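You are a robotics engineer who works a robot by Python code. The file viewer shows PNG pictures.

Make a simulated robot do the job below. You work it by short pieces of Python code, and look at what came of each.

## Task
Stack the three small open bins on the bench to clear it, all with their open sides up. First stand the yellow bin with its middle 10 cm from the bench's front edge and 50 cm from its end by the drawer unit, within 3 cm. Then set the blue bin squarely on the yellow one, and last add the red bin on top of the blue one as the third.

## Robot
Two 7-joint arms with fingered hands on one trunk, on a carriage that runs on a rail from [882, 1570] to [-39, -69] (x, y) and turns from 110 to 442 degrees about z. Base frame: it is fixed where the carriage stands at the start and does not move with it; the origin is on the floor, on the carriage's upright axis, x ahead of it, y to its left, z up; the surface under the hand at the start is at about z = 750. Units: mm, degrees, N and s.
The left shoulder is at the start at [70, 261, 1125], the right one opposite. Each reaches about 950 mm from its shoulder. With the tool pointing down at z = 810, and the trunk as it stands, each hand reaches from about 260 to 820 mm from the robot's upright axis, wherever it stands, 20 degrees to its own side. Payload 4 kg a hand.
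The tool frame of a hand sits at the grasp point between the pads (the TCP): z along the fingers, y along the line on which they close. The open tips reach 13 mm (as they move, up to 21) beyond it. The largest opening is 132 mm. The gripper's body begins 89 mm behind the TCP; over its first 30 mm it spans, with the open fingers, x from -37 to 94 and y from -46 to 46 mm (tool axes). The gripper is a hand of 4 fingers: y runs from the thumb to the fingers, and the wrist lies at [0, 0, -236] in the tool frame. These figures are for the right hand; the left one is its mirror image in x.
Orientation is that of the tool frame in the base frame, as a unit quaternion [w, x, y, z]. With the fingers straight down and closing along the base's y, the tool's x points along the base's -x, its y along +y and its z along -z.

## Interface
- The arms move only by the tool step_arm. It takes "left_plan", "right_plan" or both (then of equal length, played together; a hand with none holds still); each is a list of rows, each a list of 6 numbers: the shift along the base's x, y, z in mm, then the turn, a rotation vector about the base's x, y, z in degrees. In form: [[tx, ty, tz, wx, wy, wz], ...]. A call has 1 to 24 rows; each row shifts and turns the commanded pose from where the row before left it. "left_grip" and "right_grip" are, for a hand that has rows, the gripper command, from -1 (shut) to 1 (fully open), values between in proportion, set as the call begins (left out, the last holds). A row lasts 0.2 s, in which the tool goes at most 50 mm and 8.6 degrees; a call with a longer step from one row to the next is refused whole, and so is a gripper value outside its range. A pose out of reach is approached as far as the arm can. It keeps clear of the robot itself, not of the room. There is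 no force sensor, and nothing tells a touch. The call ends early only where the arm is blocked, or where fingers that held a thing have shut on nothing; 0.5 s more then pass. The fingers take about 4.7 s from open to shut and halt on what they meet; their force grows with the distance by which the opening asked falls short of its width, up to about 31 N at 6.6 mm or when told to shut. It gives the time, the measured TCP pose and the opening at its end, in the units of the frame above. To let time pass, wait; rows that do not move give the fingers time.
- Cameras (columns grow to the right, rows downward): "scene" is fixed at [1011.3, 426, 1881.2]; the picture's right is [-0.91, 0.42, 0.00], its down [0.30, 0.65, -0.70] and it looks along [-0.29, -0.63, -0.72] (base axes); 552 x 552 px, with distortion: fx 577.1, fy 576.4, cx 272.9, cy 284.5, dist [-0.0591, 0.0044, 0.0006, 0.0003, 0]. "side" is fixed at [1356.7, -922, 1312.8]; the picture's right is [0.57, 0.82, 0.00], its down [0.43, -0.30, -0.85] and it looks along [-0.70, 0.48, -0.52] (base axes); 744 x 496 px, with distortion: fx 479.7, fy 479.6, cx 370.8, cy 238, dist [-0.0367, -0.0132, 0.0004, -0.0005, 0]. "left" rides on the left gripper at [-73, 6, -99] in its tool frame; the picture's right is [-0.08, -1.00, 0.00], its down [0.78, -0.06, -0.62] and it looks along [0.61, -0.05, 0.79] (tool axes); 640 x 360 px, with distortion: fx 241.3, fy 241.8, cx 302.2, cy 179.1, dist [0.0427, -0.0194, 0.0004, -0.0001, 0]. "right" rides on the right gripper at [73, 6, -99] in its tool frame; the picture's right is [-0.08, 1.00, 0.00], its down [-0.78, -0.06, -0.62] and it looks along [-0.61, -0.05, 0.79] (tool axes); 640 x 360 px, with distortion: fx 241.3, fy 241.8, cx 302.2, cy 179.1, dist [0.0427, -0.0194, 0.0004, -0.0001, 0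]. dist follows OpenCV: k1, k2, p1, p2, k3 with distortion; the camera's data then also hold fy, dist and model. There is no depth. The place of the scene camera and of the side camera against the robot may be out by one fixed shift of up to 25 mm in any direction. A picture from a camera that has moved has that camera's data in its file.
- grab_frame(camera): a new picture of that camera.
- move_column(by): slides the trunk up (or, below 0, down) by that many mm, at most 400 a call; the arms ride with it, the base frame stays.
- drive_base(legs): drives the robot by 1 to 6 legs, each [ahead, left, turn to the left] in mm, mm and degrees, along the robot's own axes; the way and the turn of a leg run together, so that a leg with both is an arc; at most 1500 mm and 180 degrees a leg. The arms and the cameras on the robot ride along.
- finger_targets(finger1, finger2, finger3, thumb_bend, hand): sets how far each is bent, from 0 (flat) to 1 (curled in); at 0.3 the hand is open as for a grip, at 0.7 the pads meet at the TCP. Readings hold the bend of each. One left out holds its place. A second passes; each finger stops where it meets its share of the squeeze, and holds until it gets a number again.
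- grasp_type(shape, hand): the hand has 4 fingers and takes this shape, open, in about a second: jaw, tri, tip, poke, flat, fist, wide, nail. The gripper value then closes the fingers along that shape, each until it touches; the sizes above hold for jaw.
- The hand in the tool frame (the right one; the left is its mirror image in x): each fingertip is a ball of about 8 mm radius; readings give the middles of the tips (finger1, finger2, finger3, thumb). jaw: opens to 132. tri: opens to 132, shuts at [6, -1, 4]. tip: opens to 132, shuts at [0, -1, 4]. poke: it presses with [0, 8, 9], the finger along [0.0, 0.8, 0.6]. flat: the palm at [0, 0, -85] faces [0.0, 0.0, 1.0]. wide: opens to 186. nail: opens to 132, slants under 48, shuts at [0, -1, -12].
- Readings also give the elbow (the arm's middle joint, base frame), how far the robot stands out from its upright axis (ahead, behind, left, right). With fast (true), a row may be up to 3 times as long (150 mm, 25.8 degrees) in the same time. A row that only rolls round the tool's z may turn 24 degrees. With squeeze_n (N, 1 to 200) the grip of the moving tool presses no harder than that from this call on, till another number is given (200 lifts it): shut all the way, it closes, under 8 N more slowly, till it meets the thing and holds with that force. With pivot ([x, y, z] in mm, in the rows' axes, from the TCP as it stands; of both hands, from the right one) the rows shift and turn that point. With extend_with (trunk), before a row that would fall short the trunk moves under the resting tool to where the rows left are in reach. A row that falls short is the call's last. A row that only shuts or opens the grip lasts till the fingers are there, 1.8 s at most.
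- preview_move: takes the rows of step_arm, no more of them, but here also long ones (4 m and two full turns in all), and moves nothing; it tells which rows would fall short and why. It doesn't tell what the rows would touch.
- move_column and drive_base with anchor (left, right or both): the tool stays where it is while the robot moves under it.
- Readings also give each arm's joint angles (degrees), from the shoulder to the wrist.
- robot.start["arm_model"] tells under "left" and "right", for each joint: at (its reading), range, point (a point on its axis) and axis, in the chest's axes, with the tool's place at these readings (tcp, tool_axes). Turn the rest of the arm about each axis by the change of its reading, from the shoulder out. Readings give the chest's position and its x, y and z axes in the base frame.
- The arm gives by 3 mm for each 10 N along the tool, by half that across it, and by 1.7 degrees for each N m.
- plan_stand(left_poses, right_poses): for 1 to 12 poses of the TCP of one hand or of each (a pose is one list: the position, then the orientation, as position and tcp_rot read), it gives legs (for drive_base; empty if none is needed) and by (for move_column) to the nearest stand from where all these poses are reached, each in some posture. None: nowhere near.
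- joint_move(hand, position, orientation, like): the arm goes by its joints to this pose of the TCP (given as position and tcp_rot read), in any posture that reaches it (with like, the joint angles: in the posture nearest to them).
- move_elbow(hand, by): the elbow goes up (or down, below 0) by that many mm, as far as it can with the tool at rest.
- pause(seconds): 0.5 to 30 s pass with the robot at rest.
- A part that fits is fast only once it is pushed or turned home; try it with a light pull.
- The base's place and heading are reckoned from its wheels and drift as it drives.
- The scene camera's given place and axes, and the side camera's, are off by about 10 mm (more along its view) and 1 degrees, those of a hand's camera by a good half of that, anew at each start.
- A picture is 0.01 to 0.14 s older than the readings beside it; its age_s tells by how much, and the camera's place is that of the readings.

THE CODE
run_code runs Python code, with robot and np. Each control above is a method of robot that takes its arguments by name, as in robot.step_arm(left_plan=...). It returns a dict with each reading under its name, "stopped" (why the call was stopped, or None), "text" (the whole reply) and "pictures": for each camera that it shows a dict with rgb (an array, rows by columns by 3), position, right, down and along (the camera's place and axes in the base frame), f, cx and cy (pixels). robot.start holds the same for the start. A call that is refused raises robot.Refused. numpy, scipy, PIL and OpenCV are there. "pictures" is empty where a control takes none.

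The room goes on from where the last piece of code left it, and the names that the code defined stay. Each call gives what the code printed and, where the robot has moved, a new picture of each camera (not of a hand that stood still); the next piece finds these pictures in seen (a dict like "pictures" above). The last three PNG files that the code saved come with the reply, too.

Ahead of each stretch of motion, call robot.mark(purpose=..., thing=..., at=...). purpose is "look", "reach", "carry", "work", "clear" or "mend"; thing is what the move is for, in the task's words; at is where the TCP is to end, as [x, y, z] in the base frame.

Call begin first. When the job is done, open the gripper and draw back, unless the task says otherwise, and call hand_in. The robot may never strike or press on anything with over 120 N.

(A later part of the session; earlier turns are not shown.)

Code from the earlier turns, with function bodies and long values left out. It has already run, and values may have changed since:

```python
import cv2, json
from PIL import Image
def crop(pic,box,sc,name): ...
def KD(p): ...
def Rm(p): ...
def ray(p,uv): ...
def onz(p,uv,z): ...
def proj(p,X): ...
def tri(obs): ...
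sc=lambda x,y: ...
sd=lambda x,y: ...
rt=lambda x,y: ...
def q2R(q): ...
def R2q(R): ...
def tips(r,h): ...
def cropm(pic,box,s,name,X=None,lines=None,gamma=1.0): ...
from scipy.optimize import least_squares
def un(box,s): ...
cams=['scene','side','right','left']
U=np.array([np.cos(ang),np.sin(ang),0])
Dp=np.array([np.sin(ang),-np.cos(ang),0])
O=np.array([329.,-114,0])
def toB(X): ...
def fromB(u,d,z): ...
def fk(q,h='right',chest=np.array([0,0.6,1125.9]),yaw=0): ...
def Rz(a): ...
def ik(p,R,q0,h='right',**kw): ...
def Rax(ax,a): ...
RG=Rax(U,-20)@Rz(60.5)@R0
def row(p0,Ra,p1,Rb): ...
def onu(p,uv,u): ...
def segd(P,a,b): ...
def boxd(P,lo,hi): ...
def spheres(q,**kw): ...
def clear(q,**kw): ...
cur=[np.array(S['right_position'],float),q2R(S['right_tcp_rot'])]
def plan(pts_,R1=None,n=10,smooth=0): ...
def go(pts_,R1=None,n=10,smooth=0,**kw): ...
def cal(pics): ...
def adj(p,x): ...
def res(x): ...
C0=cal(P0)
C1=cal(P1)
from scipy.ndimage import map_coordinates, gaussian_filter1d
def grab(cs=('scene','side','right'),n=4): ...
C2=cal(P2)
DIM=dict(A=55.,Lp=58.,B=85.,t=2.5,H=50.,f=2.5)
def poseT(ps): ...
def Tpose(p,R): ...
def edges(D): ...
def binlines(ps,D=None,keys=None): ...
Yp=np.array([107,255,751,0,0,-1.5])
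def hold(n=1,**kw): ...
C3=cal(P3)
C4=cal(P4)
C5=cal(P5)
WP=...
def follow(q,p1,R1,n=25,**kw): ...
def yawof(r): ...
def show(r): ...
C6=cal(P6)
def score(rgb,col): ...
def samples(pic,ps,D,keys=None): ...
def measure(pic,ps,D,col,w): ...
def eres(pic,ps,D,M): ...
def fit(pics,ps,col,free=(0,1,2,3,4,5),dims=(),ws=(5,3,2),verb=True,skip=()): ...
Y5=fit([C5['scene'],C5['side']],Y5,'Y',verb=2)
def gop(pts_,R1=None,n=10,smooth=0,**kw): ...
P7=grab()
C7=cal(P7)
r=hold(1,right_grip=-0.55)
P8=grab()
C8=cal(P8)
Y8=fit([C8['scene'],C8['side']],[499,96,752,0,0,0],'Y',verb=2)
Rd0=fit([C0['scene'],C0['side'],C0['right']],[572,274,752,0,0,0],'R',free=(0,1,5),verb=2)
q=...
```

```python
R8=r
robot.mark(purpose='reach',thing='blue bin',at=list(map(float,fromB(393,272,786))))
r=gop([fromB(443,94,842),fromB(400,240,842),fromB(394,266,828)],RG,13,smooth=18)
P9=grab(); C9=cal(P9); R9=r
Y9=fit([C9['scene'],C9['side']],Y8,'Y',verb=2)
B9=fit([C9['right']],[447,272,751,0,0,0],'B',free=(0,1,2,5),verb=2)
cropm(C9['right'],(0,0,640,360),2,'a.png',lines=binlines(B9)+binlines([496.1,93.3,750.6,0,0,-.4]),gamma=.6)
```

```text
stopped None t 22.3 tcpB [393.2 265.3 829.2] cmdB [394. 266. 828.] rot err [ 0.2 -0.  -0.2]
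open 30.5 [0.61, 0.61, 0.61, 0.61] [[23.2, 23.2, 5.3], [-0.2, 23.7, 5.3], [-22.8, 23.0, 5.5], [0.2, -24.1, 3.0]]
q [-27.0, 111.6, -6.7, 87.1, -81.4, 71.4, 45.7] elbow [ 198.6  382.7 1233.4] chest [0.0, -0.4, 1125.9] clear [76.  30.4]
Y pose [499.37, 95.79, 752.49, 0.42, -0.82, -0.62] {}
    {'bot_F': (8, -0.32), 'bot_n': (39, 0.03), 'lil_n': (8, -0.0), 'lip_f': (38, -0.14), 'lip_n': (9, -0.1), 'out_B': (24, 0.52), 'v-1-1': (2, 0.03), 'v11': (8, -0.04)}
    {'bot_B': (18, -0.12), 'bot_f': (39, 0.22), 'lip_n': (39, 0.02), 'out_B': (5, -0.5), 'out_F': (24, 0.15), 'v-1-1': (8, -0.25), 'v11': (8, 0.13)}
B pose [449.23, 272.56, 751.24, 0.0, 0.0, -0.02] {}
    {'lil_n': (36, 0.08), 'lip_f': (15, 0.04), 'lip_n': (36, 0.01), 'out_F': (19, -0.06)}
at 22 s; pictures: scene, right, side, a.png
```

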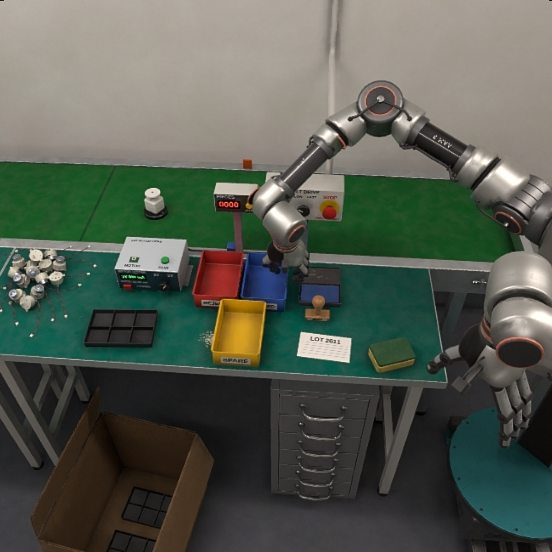

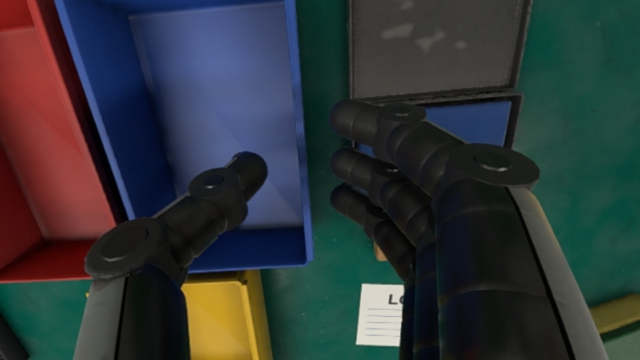

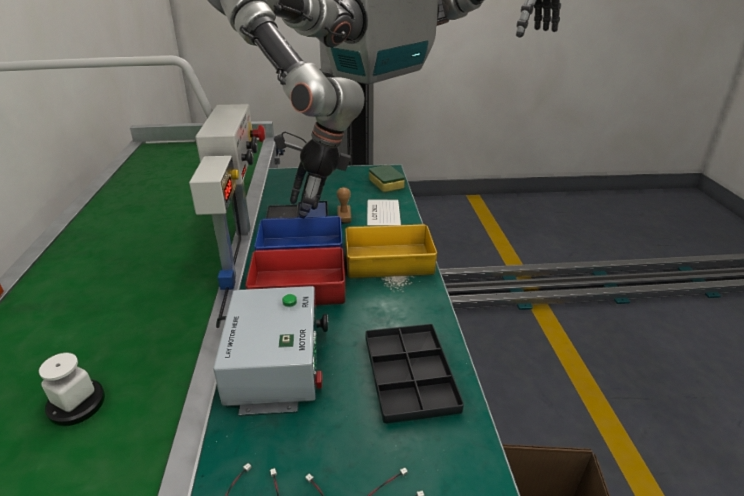

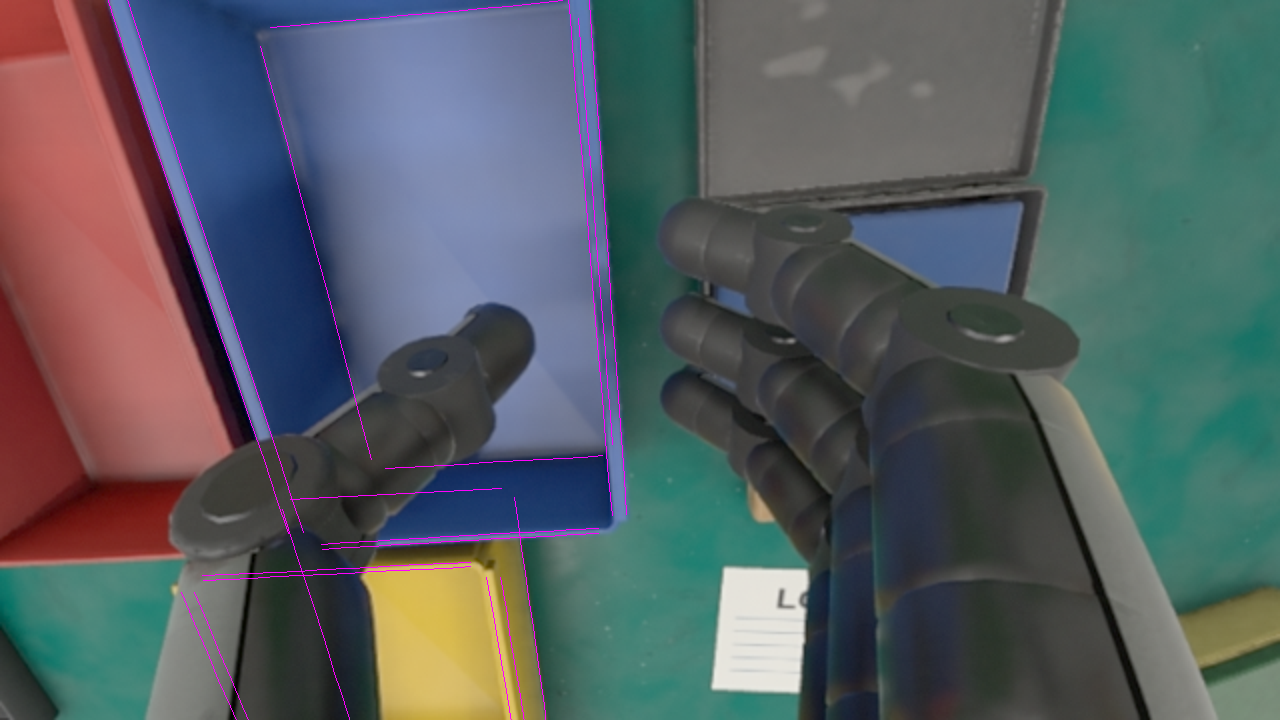

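```python
r=gop([fromB(395,272,785)],RG,5)
P10=grab(); C10=cal(P10); R10=r
B10=fit([C10['right']],B9,'B',free=(0,1,2,5),verb=2)
off=B10[:2]-toB(r['right_position'])[:2]; print(off)
if abs(off[0]-54.4)<3 and abs(off[1])<6 and abs(B10[5])<2:
    r=hold(1,right_grip=-1); P11=grab(); C11=cal(P11); R11=r
    B11=fit([C11['right']],B10,'B',verb=2)
```

```text
stopped None t 23.6 tcpB [395.2 269.6 786.1] cmdB [395. 272. 785.] rot err [ 0.3 -0.  -0.3]
open 30.5 [0.61, 0.61, 0.61, 0.61] [[23.2, 23.2, 5.3], [-0.2, 23.7, 5.3], [-22.8, 23.0, 5.5], [0.2, -24.1, 3.0]]
q [-36.7, 110.5, -2.4, 84.7, -82.0, 66.5, 46.2] elbow [ 208.2  375.8 1212.2] chest [-0.1, -0.4, 1125.9] clear [61.8 30.5]
B pose [449.47, 272.22, 751.85, 0.0, 0.0, -0.27] {}
    {'lil_n': (34, 0.02), 'lip_f': (11, -0.07), 'lip_n': (34, -0.05), 'out_F': (15, -0.05)}
[54.3  2.6]
stopped None t 25.3 tcpB [395.1 270.3 785.8] cmdB [395. 272. 785.] rot err [ 0.2 -0.  -0.2]
open 0.0 [0.7, 0.71, 0.71, 0.7] [[23.1, 7.1, 4.5], [0.6, 6.7, 4.6], [-22.8, 7.2, 5.5], [-0.1, -10.2, 2.8]]
q [-36.5, 110.4, -2.5, 84.8, -82.1, 66.5, 46.2] elbow [ 207.5  377.3 1212.2] chest [0.0, -0.4, 1125.9] clear [61.3 30.4]
B pose [450.53, 271.83, 750.06, -0.25, -0.12, -0.03] {}
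    {'lil_n': (25, 0.08), 'lip_f': (19, -0.0), 'out_F': (12, -0.06)}
at 25 s; pictures: scene, right, side
```

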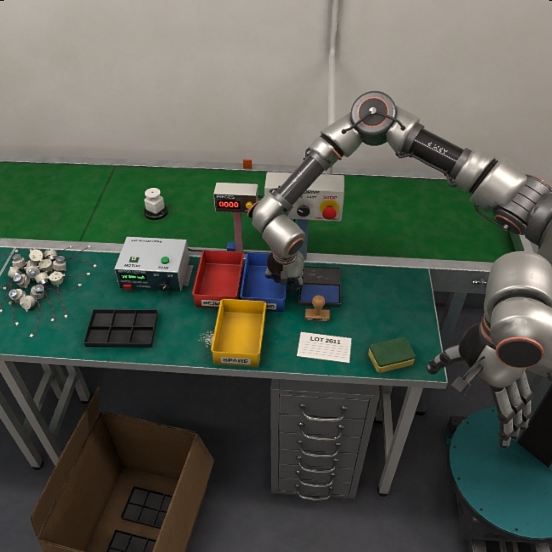

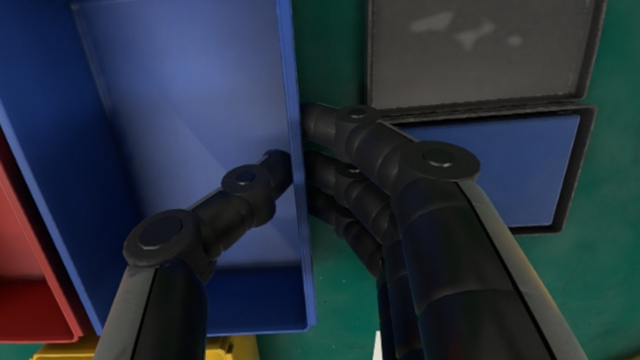

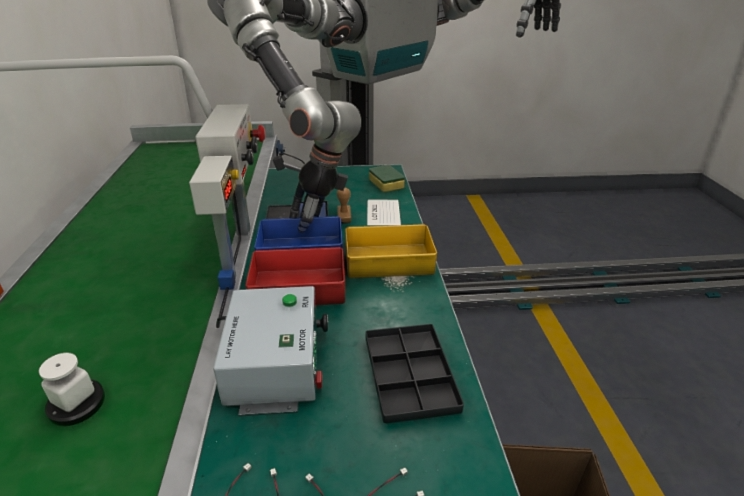

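```python
robot.mark(purpose='carry',thing='blue bin',at=list(map(float,fromB(442,93,834))))
RP=Rz(-0.5)@RG
r=gop([fromB(391,273,868),fromB(436,115,868),fromB(442,93,843)],RP,16,smooth=18)
P12=grab(n=6); C12=cal(P12); R12=r
B12=fit([C12['right']],[496,93,810,0,0,0],'B',verb=2)
B12f=fit([C12['scene'],C12['side']],[499,96,810,0,0,0],'B',verb=2)
cropm(C12['scene'],(195,275,290,380),10,'a.png',gamma=.7)
cropm(C12['side'],(330,185,455,290),10,'b.png',gamma=.7)
```

```text
stopped None t 29.0 tcpB [441.9  91.  843.7] cmdB [442.  93. 843.] rot err [ 0.1  0.1 -0.2]
open 0.6 [0.71, 0.71, 0.71, 0.7] [[23.0, 6.4, 5.1], [0.2, 6.2, 4.2], [-22.8, 7.2, 5.5], [-0.6, -8.3, 3.0]]
q [-58.5, 133.8, 15.5, 68.4, -60.8, 71.2, 46.0] elbow [ 244.7  218.7 1239.2] chest [0.0, -0.5, 1125.9] clear [195.3 203.4]
B pose [494.74, 93.48, 808.65, -0.63, -0.08, -0.05] {}
    {'lil_n': (26, 0.06), 'lip_f': (25, 0.01), 'out_F': (12, -0.0)}
B pose [496.79, 96.77, 809.25, 0.03, -0.51, -0.93] {}
    {'bot_F': (4, -2.17), 'bot_n': (25, 0.37), 'lip_f': (39, 0.65), 'out_B': (10, 1.38), 'v11': (8, 0.02)}
    {'bot_B': (24, 0.98), 'bot_f': (39, 0.11), 'lip_n': (32, -0.17), 'out_B': (4, -0.39), 'out_F': (24, 1.39), 'v-1-1': (8, 0.71), 'v1-1': (1, 0.96), 'v11': (8, -0.02)}
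at 29 s; pictures: scene, right, side, a.png, b.png
```

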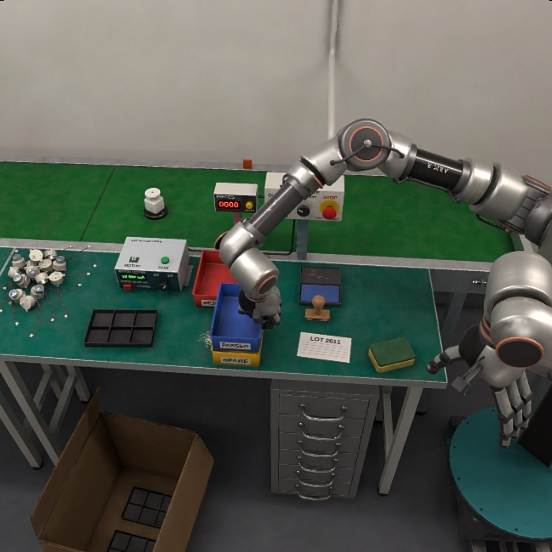

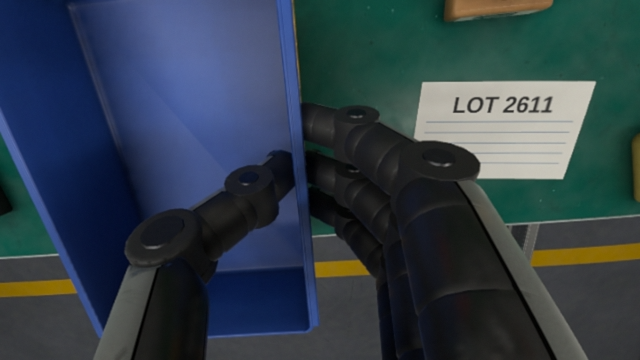

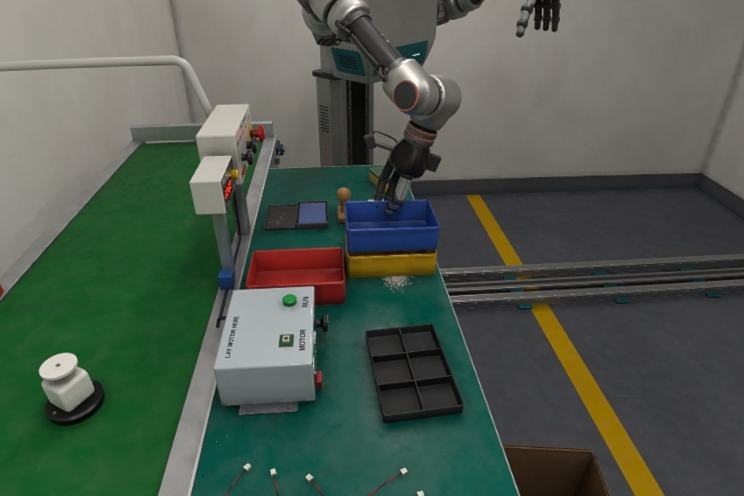

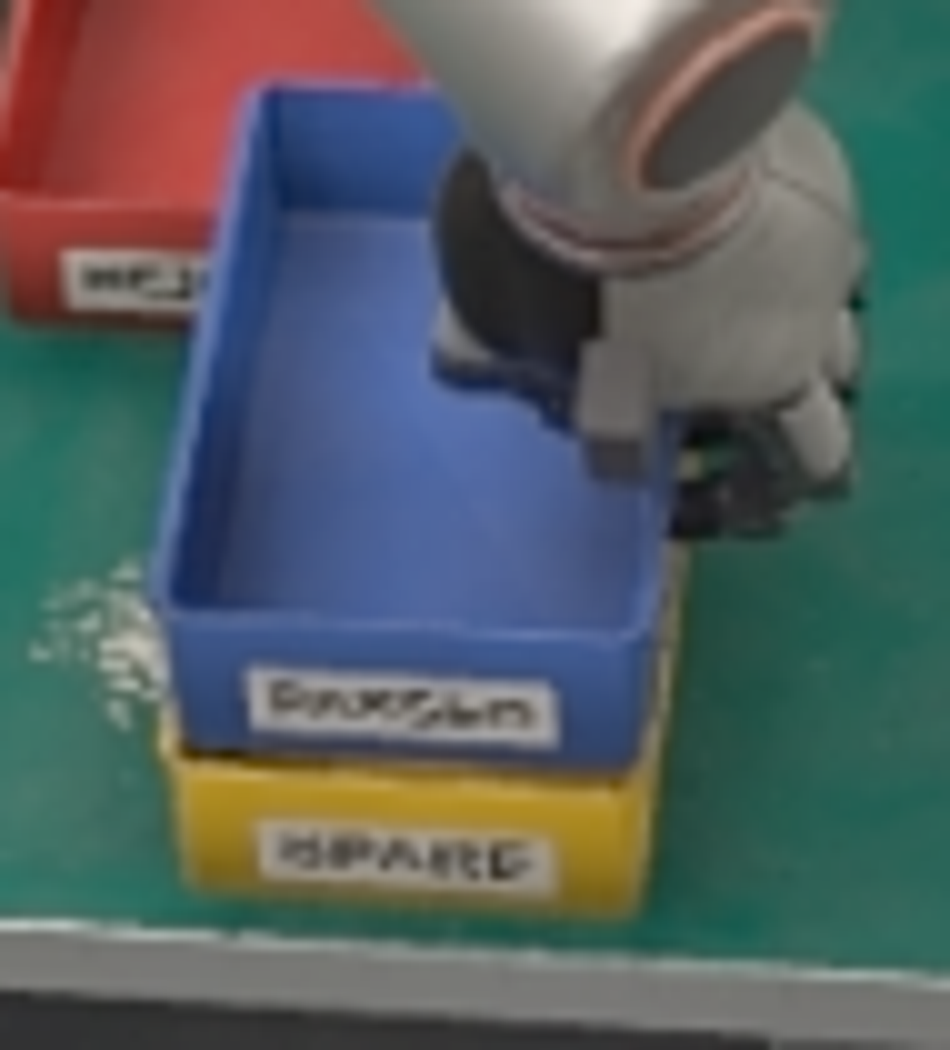

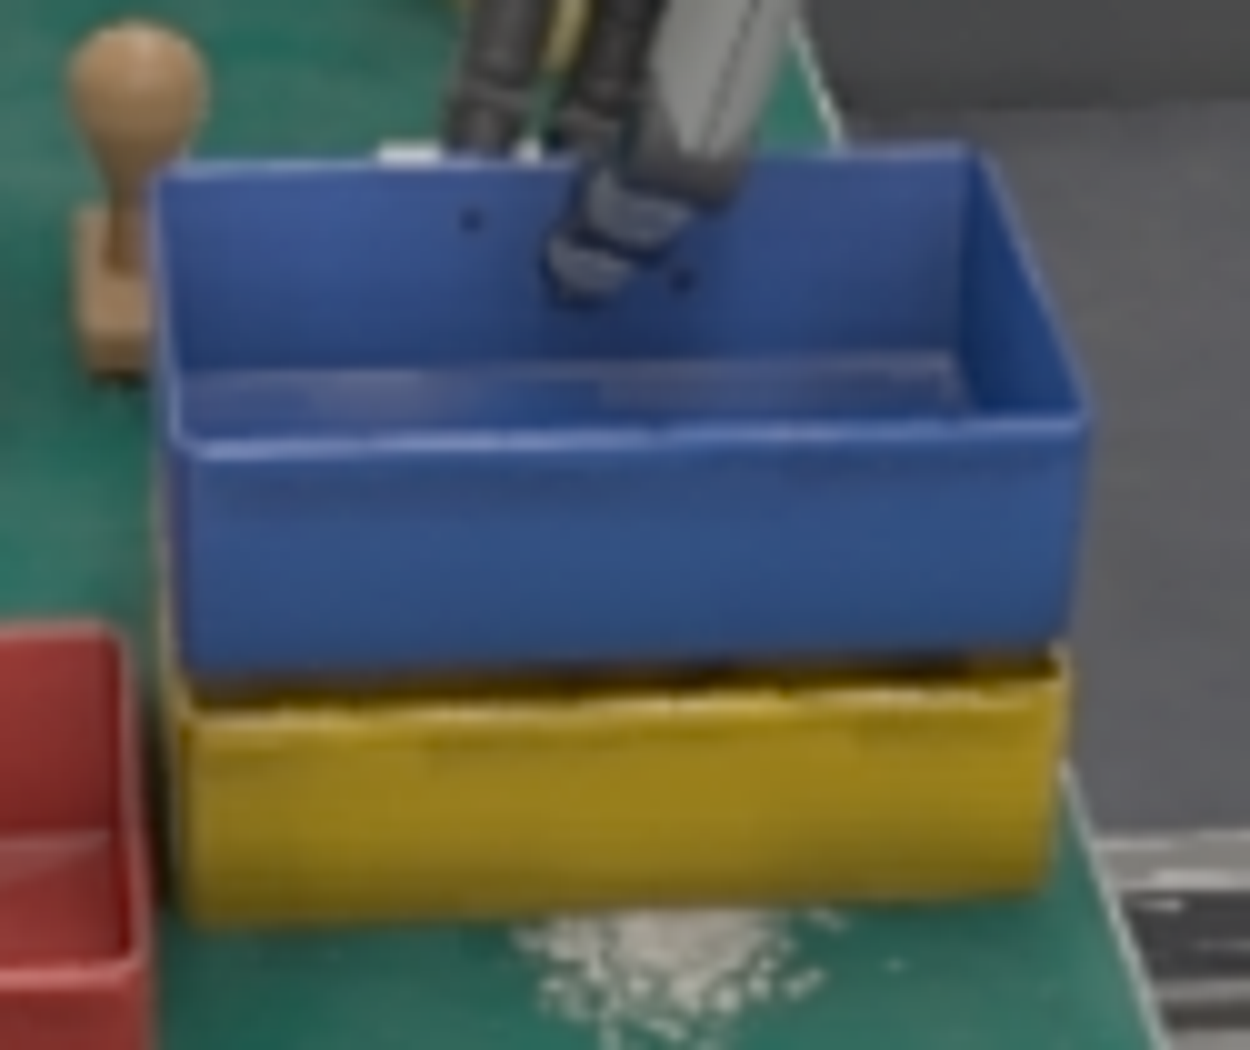

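```python
def ond(p,uv,dd):
    o,d=ray(p,uv); return o+d*(dd-toB(o)[1])/(d@Dp)
def rect(pic,fn,xs,ys):
    X=np.array([fn(x,y) for y in ys for x in xs]); uv=proj(pic,X); img=np.asarray(pic['rgb'],float)
    return np.stack([map_coordinates(img[...,c],[uv[:,1],uv[:,0]],order=3,mode='nearest').reshape(len(ys),len(xs)) for c in range(3)],-1)
def edgepos(pr,xs,lo,hi):
    g=np.linalg.norm(gaussian_filter1d(pr.reshape(len(xs),-1),3,axis=0,order=1),axis=1); g[(xs<lo)|(xs>hi)]=0; return xs[np.argmax(g)]
lum=lambda a:a@[.3,.59,.11]
def faces(C,z0s,save=True):
    us=np.arange(430,570,.2); zs=np.arange(925,740,-1.); ds=np.arange(200,-10,-.2)
    F=rect(C['scene'],lambda u,z:fromB(u,10.8,z),us[::-1],zs); G=rect(C['side'],lambda d,z:fromB(554.4,d,z),ds,zs)
    for z0 in z0s:
        m=(zs>z0+14)&(zs<z0+34); pr=F[m].mean(0); a,b=edgepos(lum(pr),us[::-1],460,468),edgepos(lum(pr),us[::-1],530,539); a2,b2=edgepos(pr,us[::-1],460,468),edgepos(pr,us[::-1],530,539)
        pr=G[m].mean(0); c,d=edgepos(pr,ds,2,18),edgepos(pr,ds,174,190)
        print(z0,'label u lum %.1f %.1f mid %.1f | rgb %.1f %.1f mid %.1f | side d %.1f %.1f'%(a,b,(a+b)/2,a2,b2,(a2+b2)/2,c,d))
    if save: Image.fromarray((255*(np.clip(np.hstack([F,G]),0,255)/255)**.7).astype(np.uint8)).resize((1750,925),Image.BICUBIC).save('a.png')
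faces(C12,[752,809])
def cardc(pic):
    # fit card edges in bench plane
    us=np.arange(200,380,.25); ds=np.arange(20,150,.25)
    uu,dd=np.meshgrid(us,ds); X=O+uu[...,None]*U+dd[...,None]*Dp+[0,0,751.7]; uv=proj(pic,X.reshape(-1,3))
    I=map_coordinates(np.asarray(pic['rgb'],float)[...,0],[uv[:,1],uv[:,0]],order=1).reshape(uu.shape)
    o=[]
    for u in (290,340): o.append(edgepos(I[:,abs(us-u)<4].mean(1),ds,116,135))
    for u in (290,):o.append(edgepos(I[:,abs(us-u)<4].mean(1),ds,36,52))
    o.append(edgepos(I[abs(ds-112)<6].mean(0),us,338,360)); return np.array(o)
print(cardc(C7['right']),cardc(C8['right']),cardc(C12['right']))
cropm(C12['right'],(0,0,420,360),3,'b.png',lines=binlines(B12),gamma=.6)
cropm(C8['right'],(0,0,420,360),3,'c.png',lines=binlines([496.14,93.33,750.61,.05,0,-.36]),gamma=.6)
```

```text
752 label u lum 464.8 534.8 mid 499.8 | rgb 464.6 534.8 mid 499.7 | side d 13.8 188.2
809 label u lum 462.8 533.4 mid 498.1 | rgb 462.8 533.4 mid 498.1 | side d 13.8 181.6
[121.5 125.8  44.8 347.5] [121.5 125.8  44.5 347.5] [121.2 125.5  44.5 348. ]
at 29 s; pictures: a.png, b.png, c.png
```

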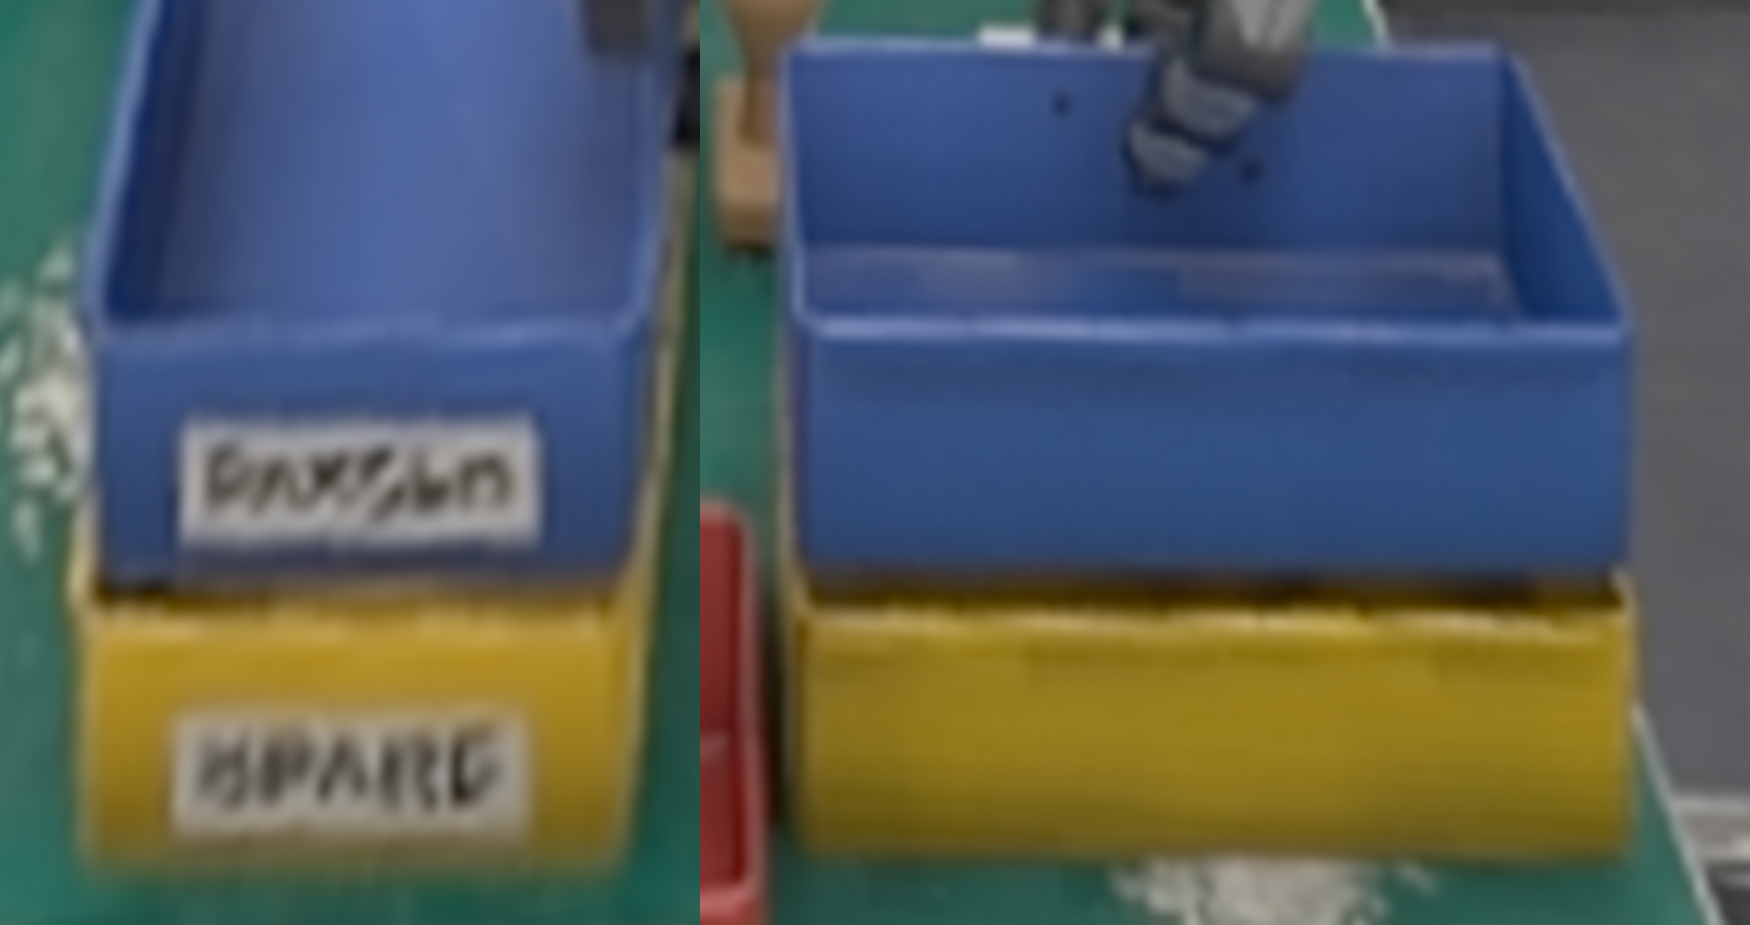

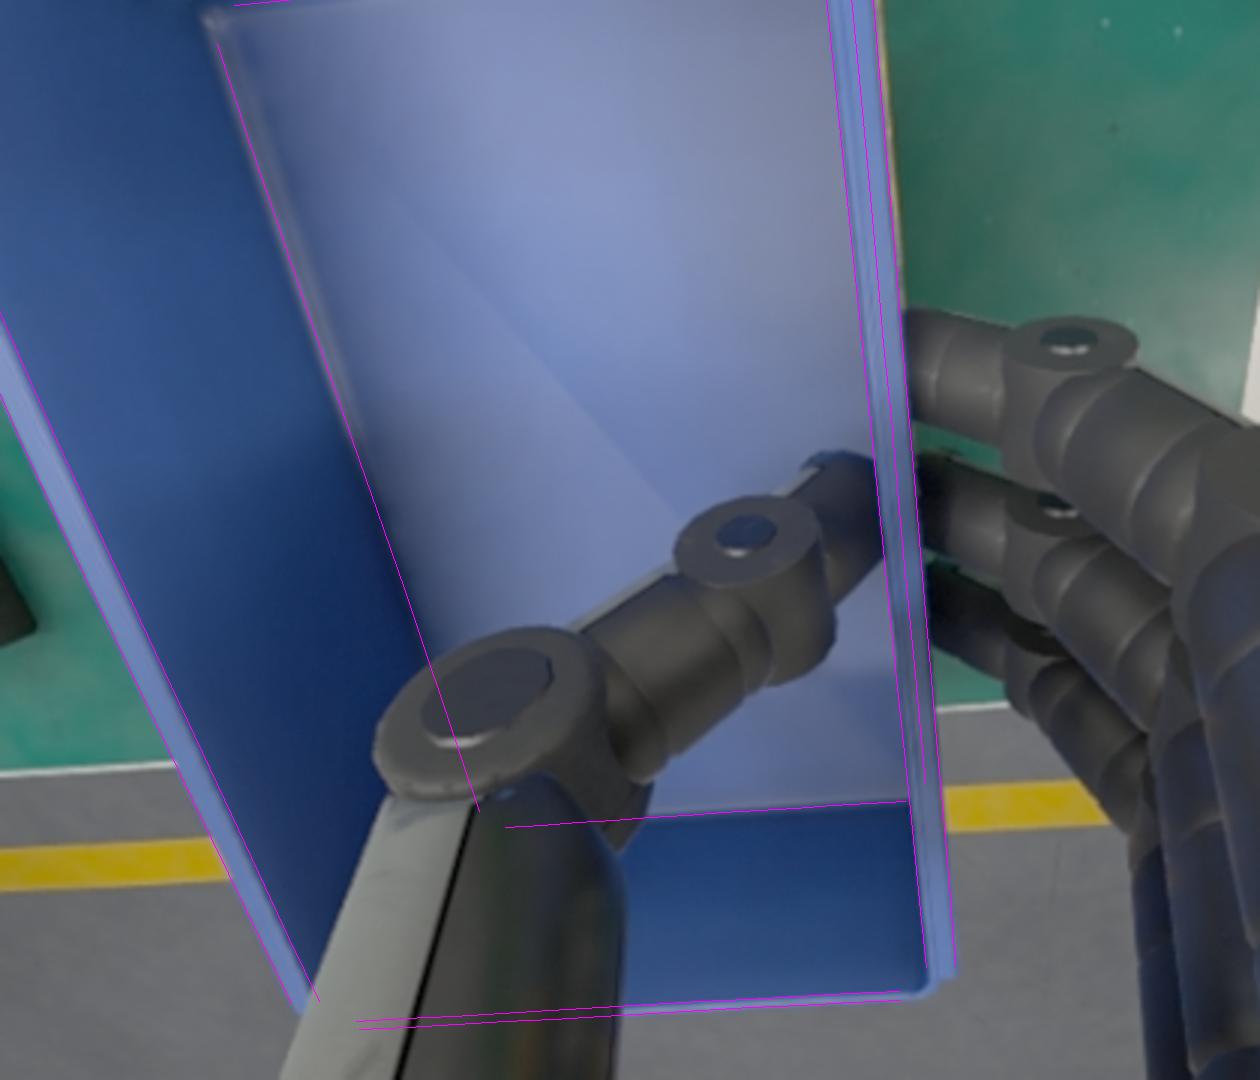

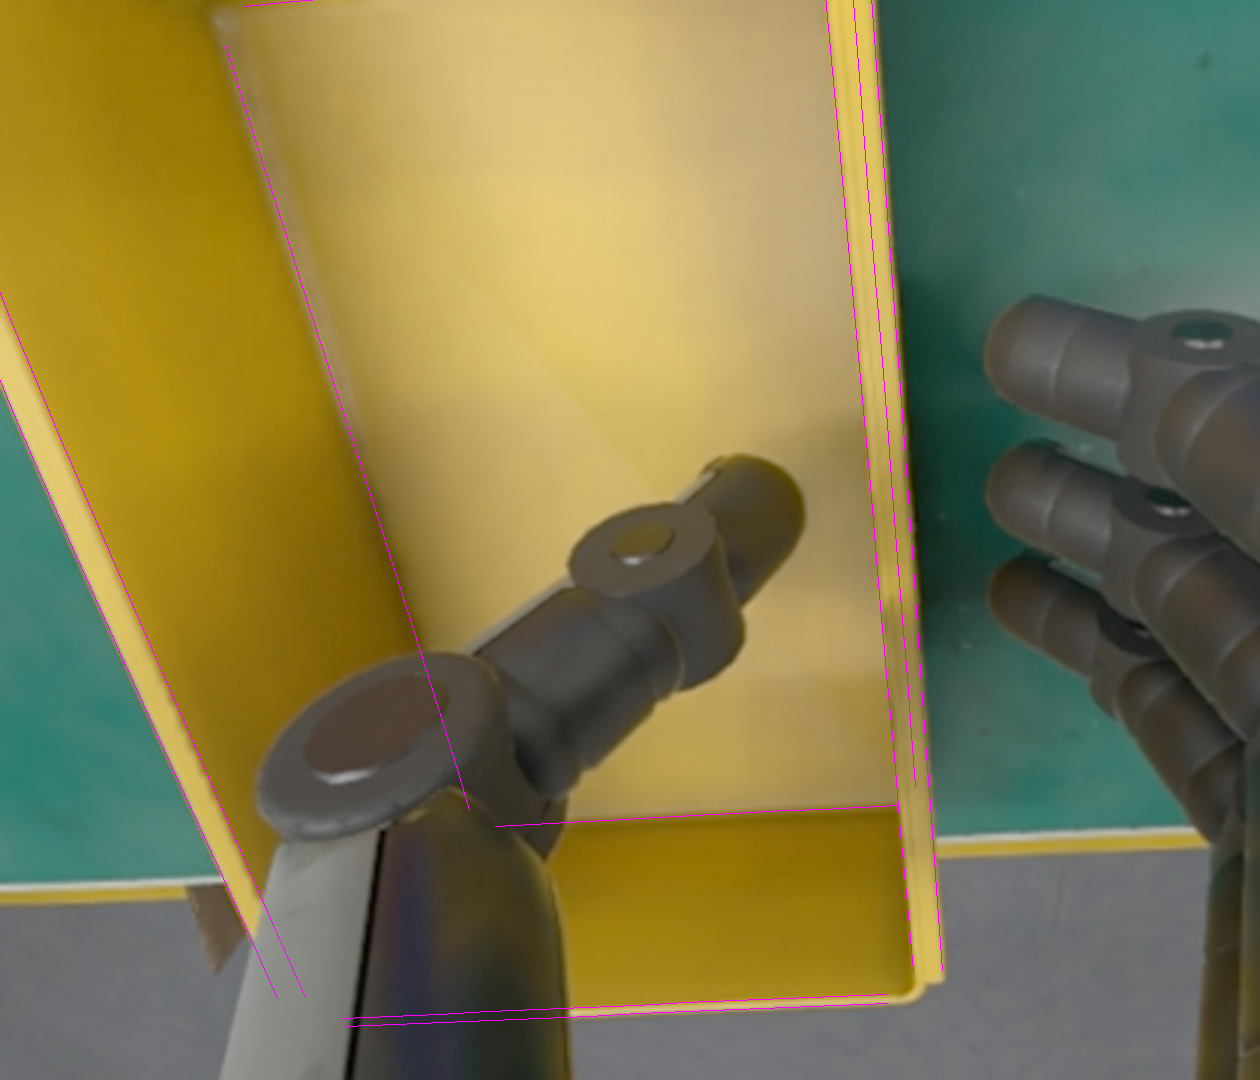

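```python
r=gop([cur[0]+2.1*U+[0,0,-8.2]],Rax(U,0.3)@cur[1],3)
P13=grab(n=6); C13=cal(P13); R13=r
B13=fit([C13['right']],[496,93,801,0,0,0],'B',verb=2)
fit([C13['scene'],C13['side']],[499,96,802,0,0,0],'B',verb=2)
print(cardc(C13['right'])); faces(C13,[752,802])
```

```text
stopped None t 29.9 tcpB [443.8  93.4 834.8] cmdB [444.1  93.  834.8] rot err [-0.2  0.2 -0.1]
open 0.6 [0.71, 0.71, 0.71, 0.7] [[23.0, 6.4, 5.1], [0.2, 6.2, 4.2], [-22.8, 7.2, 5.5], [-0.6, -8.3, 3.0]]
q [-59.6, 133.8, 15.6, 67.6, -60.5, 70.5, 45.7] elbow [ 249.5  217.9 1233.7] chest [0.0, -0.4, 1125.9] clear [194.  202.2]
B pose [498.27, 96.17, 802.09, -0.32, 0.05, -0.2] {}
    {'lil_n': (29, -0.21), 'lip_f': (25, -0.01), 'out_F': (12, 0.01)}
B pose [500.08, 97.82, 801.56, -0.15, -0.88, -0.04] {}
    {'bot_F': (7, -0.12), 'bot_n': (25, 0.46), 'lip_f': (39, 1.15), 'out_B': (10, 1.05), 'v11': (8, -0.01)}
    {'bot_B': (24, 0.97), 'bot_f': (39, 0.18), 'lip_n': (32, -0.48), 'out_B': (4, -0.39), 'out_F': (24, 1.16), 'v-1-1': (8, 0.87), 'v1-1': (1, 0.7), 'v11': (8, 0.27)}
[123.  127.5  45.8 348. ]
752 label u lum 464.8 534.8 mid 499.8 | rgb 464.8 534.8 mid 499.8 | side d 13.8 188.0
802 label u lum 465.6 535.8 mid 500.7 | rgb 465.6 535.8 mid 500.7 | side d 14.0 182.2
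at 30 s; pictures: scene, right, side, a.png
```

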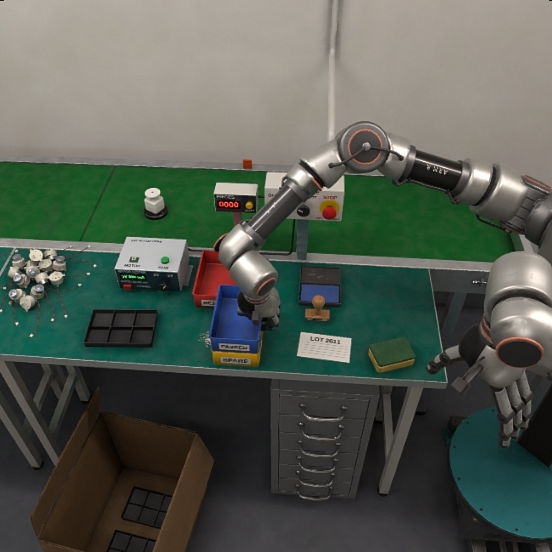

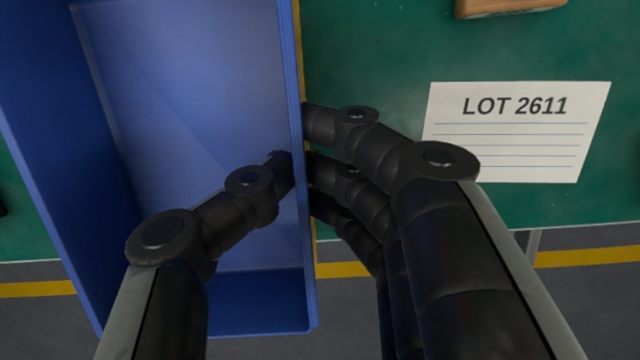

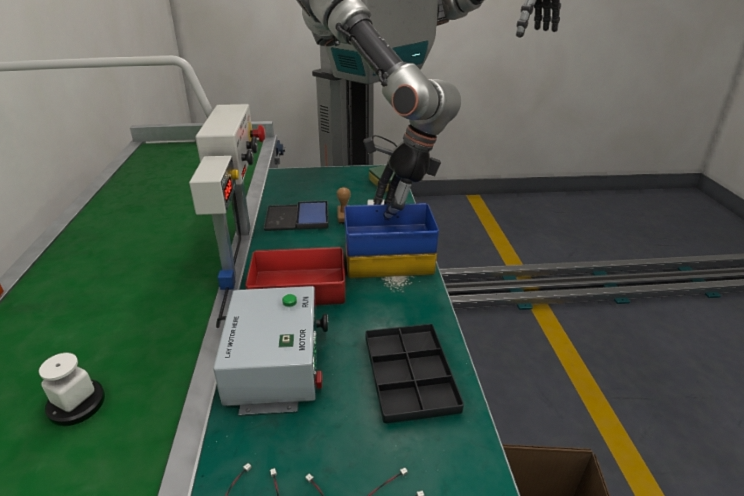

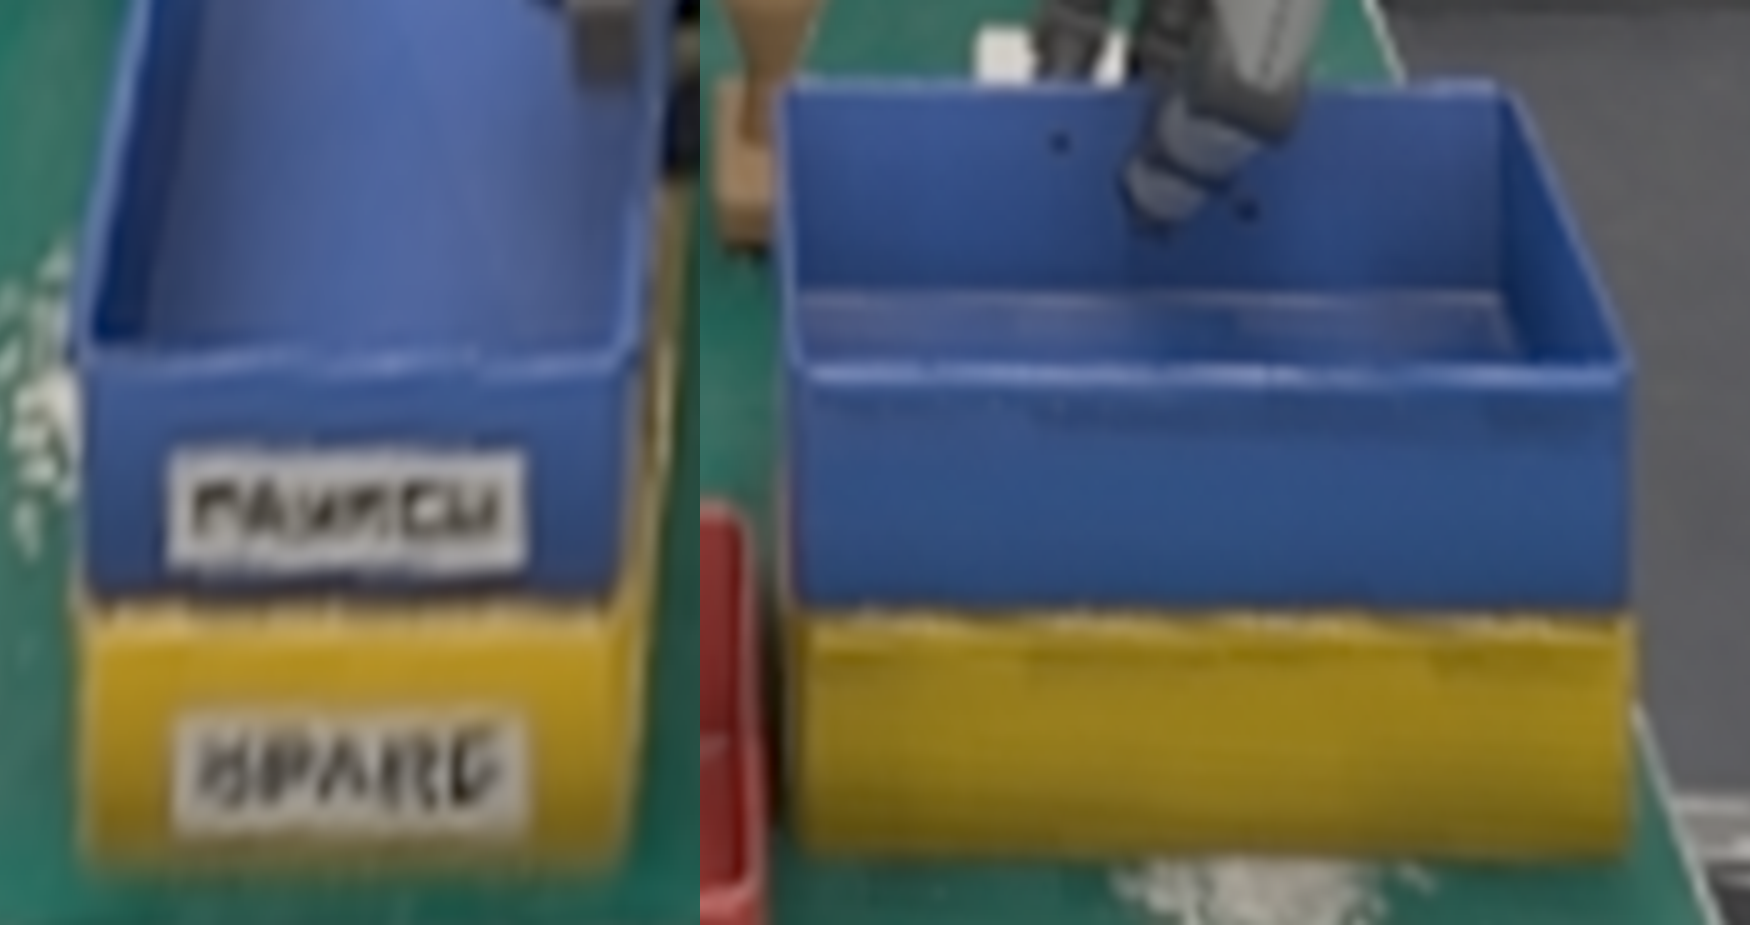

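```python
robot.mark(purpose='clear',thing='blue bin',at=list(map(float,fromB(444,93,892))))
r=hold(1,right_grip=-0.55)
P14=grab(n=6); C14=cal(P14); R14=r
B14=fit([C14['right']],[497,94,801,0,0,0],'B',verb=2)
fit([C14['scene'],C14['side']],[499,96,802,0,0,0],'B',verb=2)
print(cardc(C14['right'])); faces(C14,[752,802])
Rd14=fit([C14['scene'],C14['side']],Rd0,'R',free=(0,1,5),verb=2)
q=np.array(r['right_joint angles'])
for w in [(444,93,892),(505,240,892),(519,268,828),(519,272,785),(519,276,918),(455,120,918),(443,93,893)]:
    q,cl=follow(q,fromB(*w),RG,n=5,yaw=15.1); print(w,q,toB(fk(q,yaw=15.1)[2][3]),cl)
```

```text
stopped None t 31.3 tcpB [443.8  93.4 834.9] cmdB [444.1  93.  834.8] rot err [-0.2 -0.  -0. ]
open 30.1 [0.61, 0.61, 0.62, 0.61] [[23.1, 22.2, 4.5], [-0.4, 22.1, 5.2], [-22.7, 21.8, 5.1], [0.1, -23.9, 3.1]]
q [-59.6, 133.9, 15.6, 67.7, -60.6, 70.4, 45.8] elbow [ 249.5  217.9 1233.7] chest [-0.1, -0.4, 1125.9] clear [194.6 202.9]
B pose [498.39, 96.25, 801.57, 0.01, 0.15, -0.35] {}
    {'lil_n': (34, -0.25), 'lip_f': (21, -0.01), 'out_F': (14, -0.0)}
B pose [499.61, 97.19, 800.75, 0.48, -1.24, -0.91] {}
    {'bot_F': (7, 0.32), 'bot_n': (26, 0.63), 'lip_f': (39, 0.68), 'out_B': (10, 0.93), 'v11': (8, 0.05)}
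    {'bot_B': (24, 0.83), 'bot_f': (39, 0.08), 'lip_n': (32, -0.47), 'out_B': (10, 0.16), 'out_F': (24, 1.35), 'v-1-1': (8, -0.01), 'v1-1': (4, 0.77), 'v11': (8, 0.19)}
[123.  127.5  42.5 348.2]
752 label u lum 464.8 534.8 mid 499.8 | rgb 464.8 534.8 mid 499.8 | side d 13.8 188.0
802 label u lum 466.0 536.2 mid 501.1 | rgb 466.0 536.2 mid 501.1 | side d 14.2 182.2
R pose [574.73, 274.05, 752.0, 0.0, 0.0, 0.15] {}
    {'bot_F': (3, -0.27), 'lip_f': (39, -0.04), 'out_B': (8, 0.87), 'v11': (8, -0.08)}
    {'bot_F': (2, 0.74), 'bot_f': (12, 0.49), 'lip_n': (39, 0.18), 'out_B': (24, -0.03), 'out_F': (24, -0.13), 'v11': (8, 0.15)}
(444, 93, 892) [-52.5 133.8  14.8  68.9 -61.   75.9  44.2] [ 237.4  227.1 1262.1] [196.5 203.4  -0. ]
(505, 240, 892) [-48.1 121.6   8.9  58.6 -66.   76.4  26.7] [ 231.7  304.3 1236.1] [132.3  82.2  -0. ]
(519, 268, 828) [-59.2 119.9  11.4  52.8 -63.1  70.   23. ] [ 243.   300.5 1197.4] [101.2  46.6  -0. ]
(519, 272, 785) [-66.  121.6   9.2  51.  -56.9  64.1  21.7] [ 250.   286.5 1178.7] [74.6 42.8 -0. ]
(519, 276, 918) [-44.1 121.6   3.   54.5 -63.   77.3  20.1] [ 226.   312.6 1245.2] [87.2 41.  -0. ]
(455, 120, 918) [-47.4 133.4   9.   68.4 -58.7  76.4  39.6] [ 228.9  240.3 1279. ] [147.8  88.   -0. ]
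(443, 93, 893) [-51.3 135.7  10.7  69.5 -57.6  73.9  43.2] [ 234.3  219.5 1271.1] [207.8 192.7  -0. ]
at 31 s; pictures: scene, right, side, a.png
```

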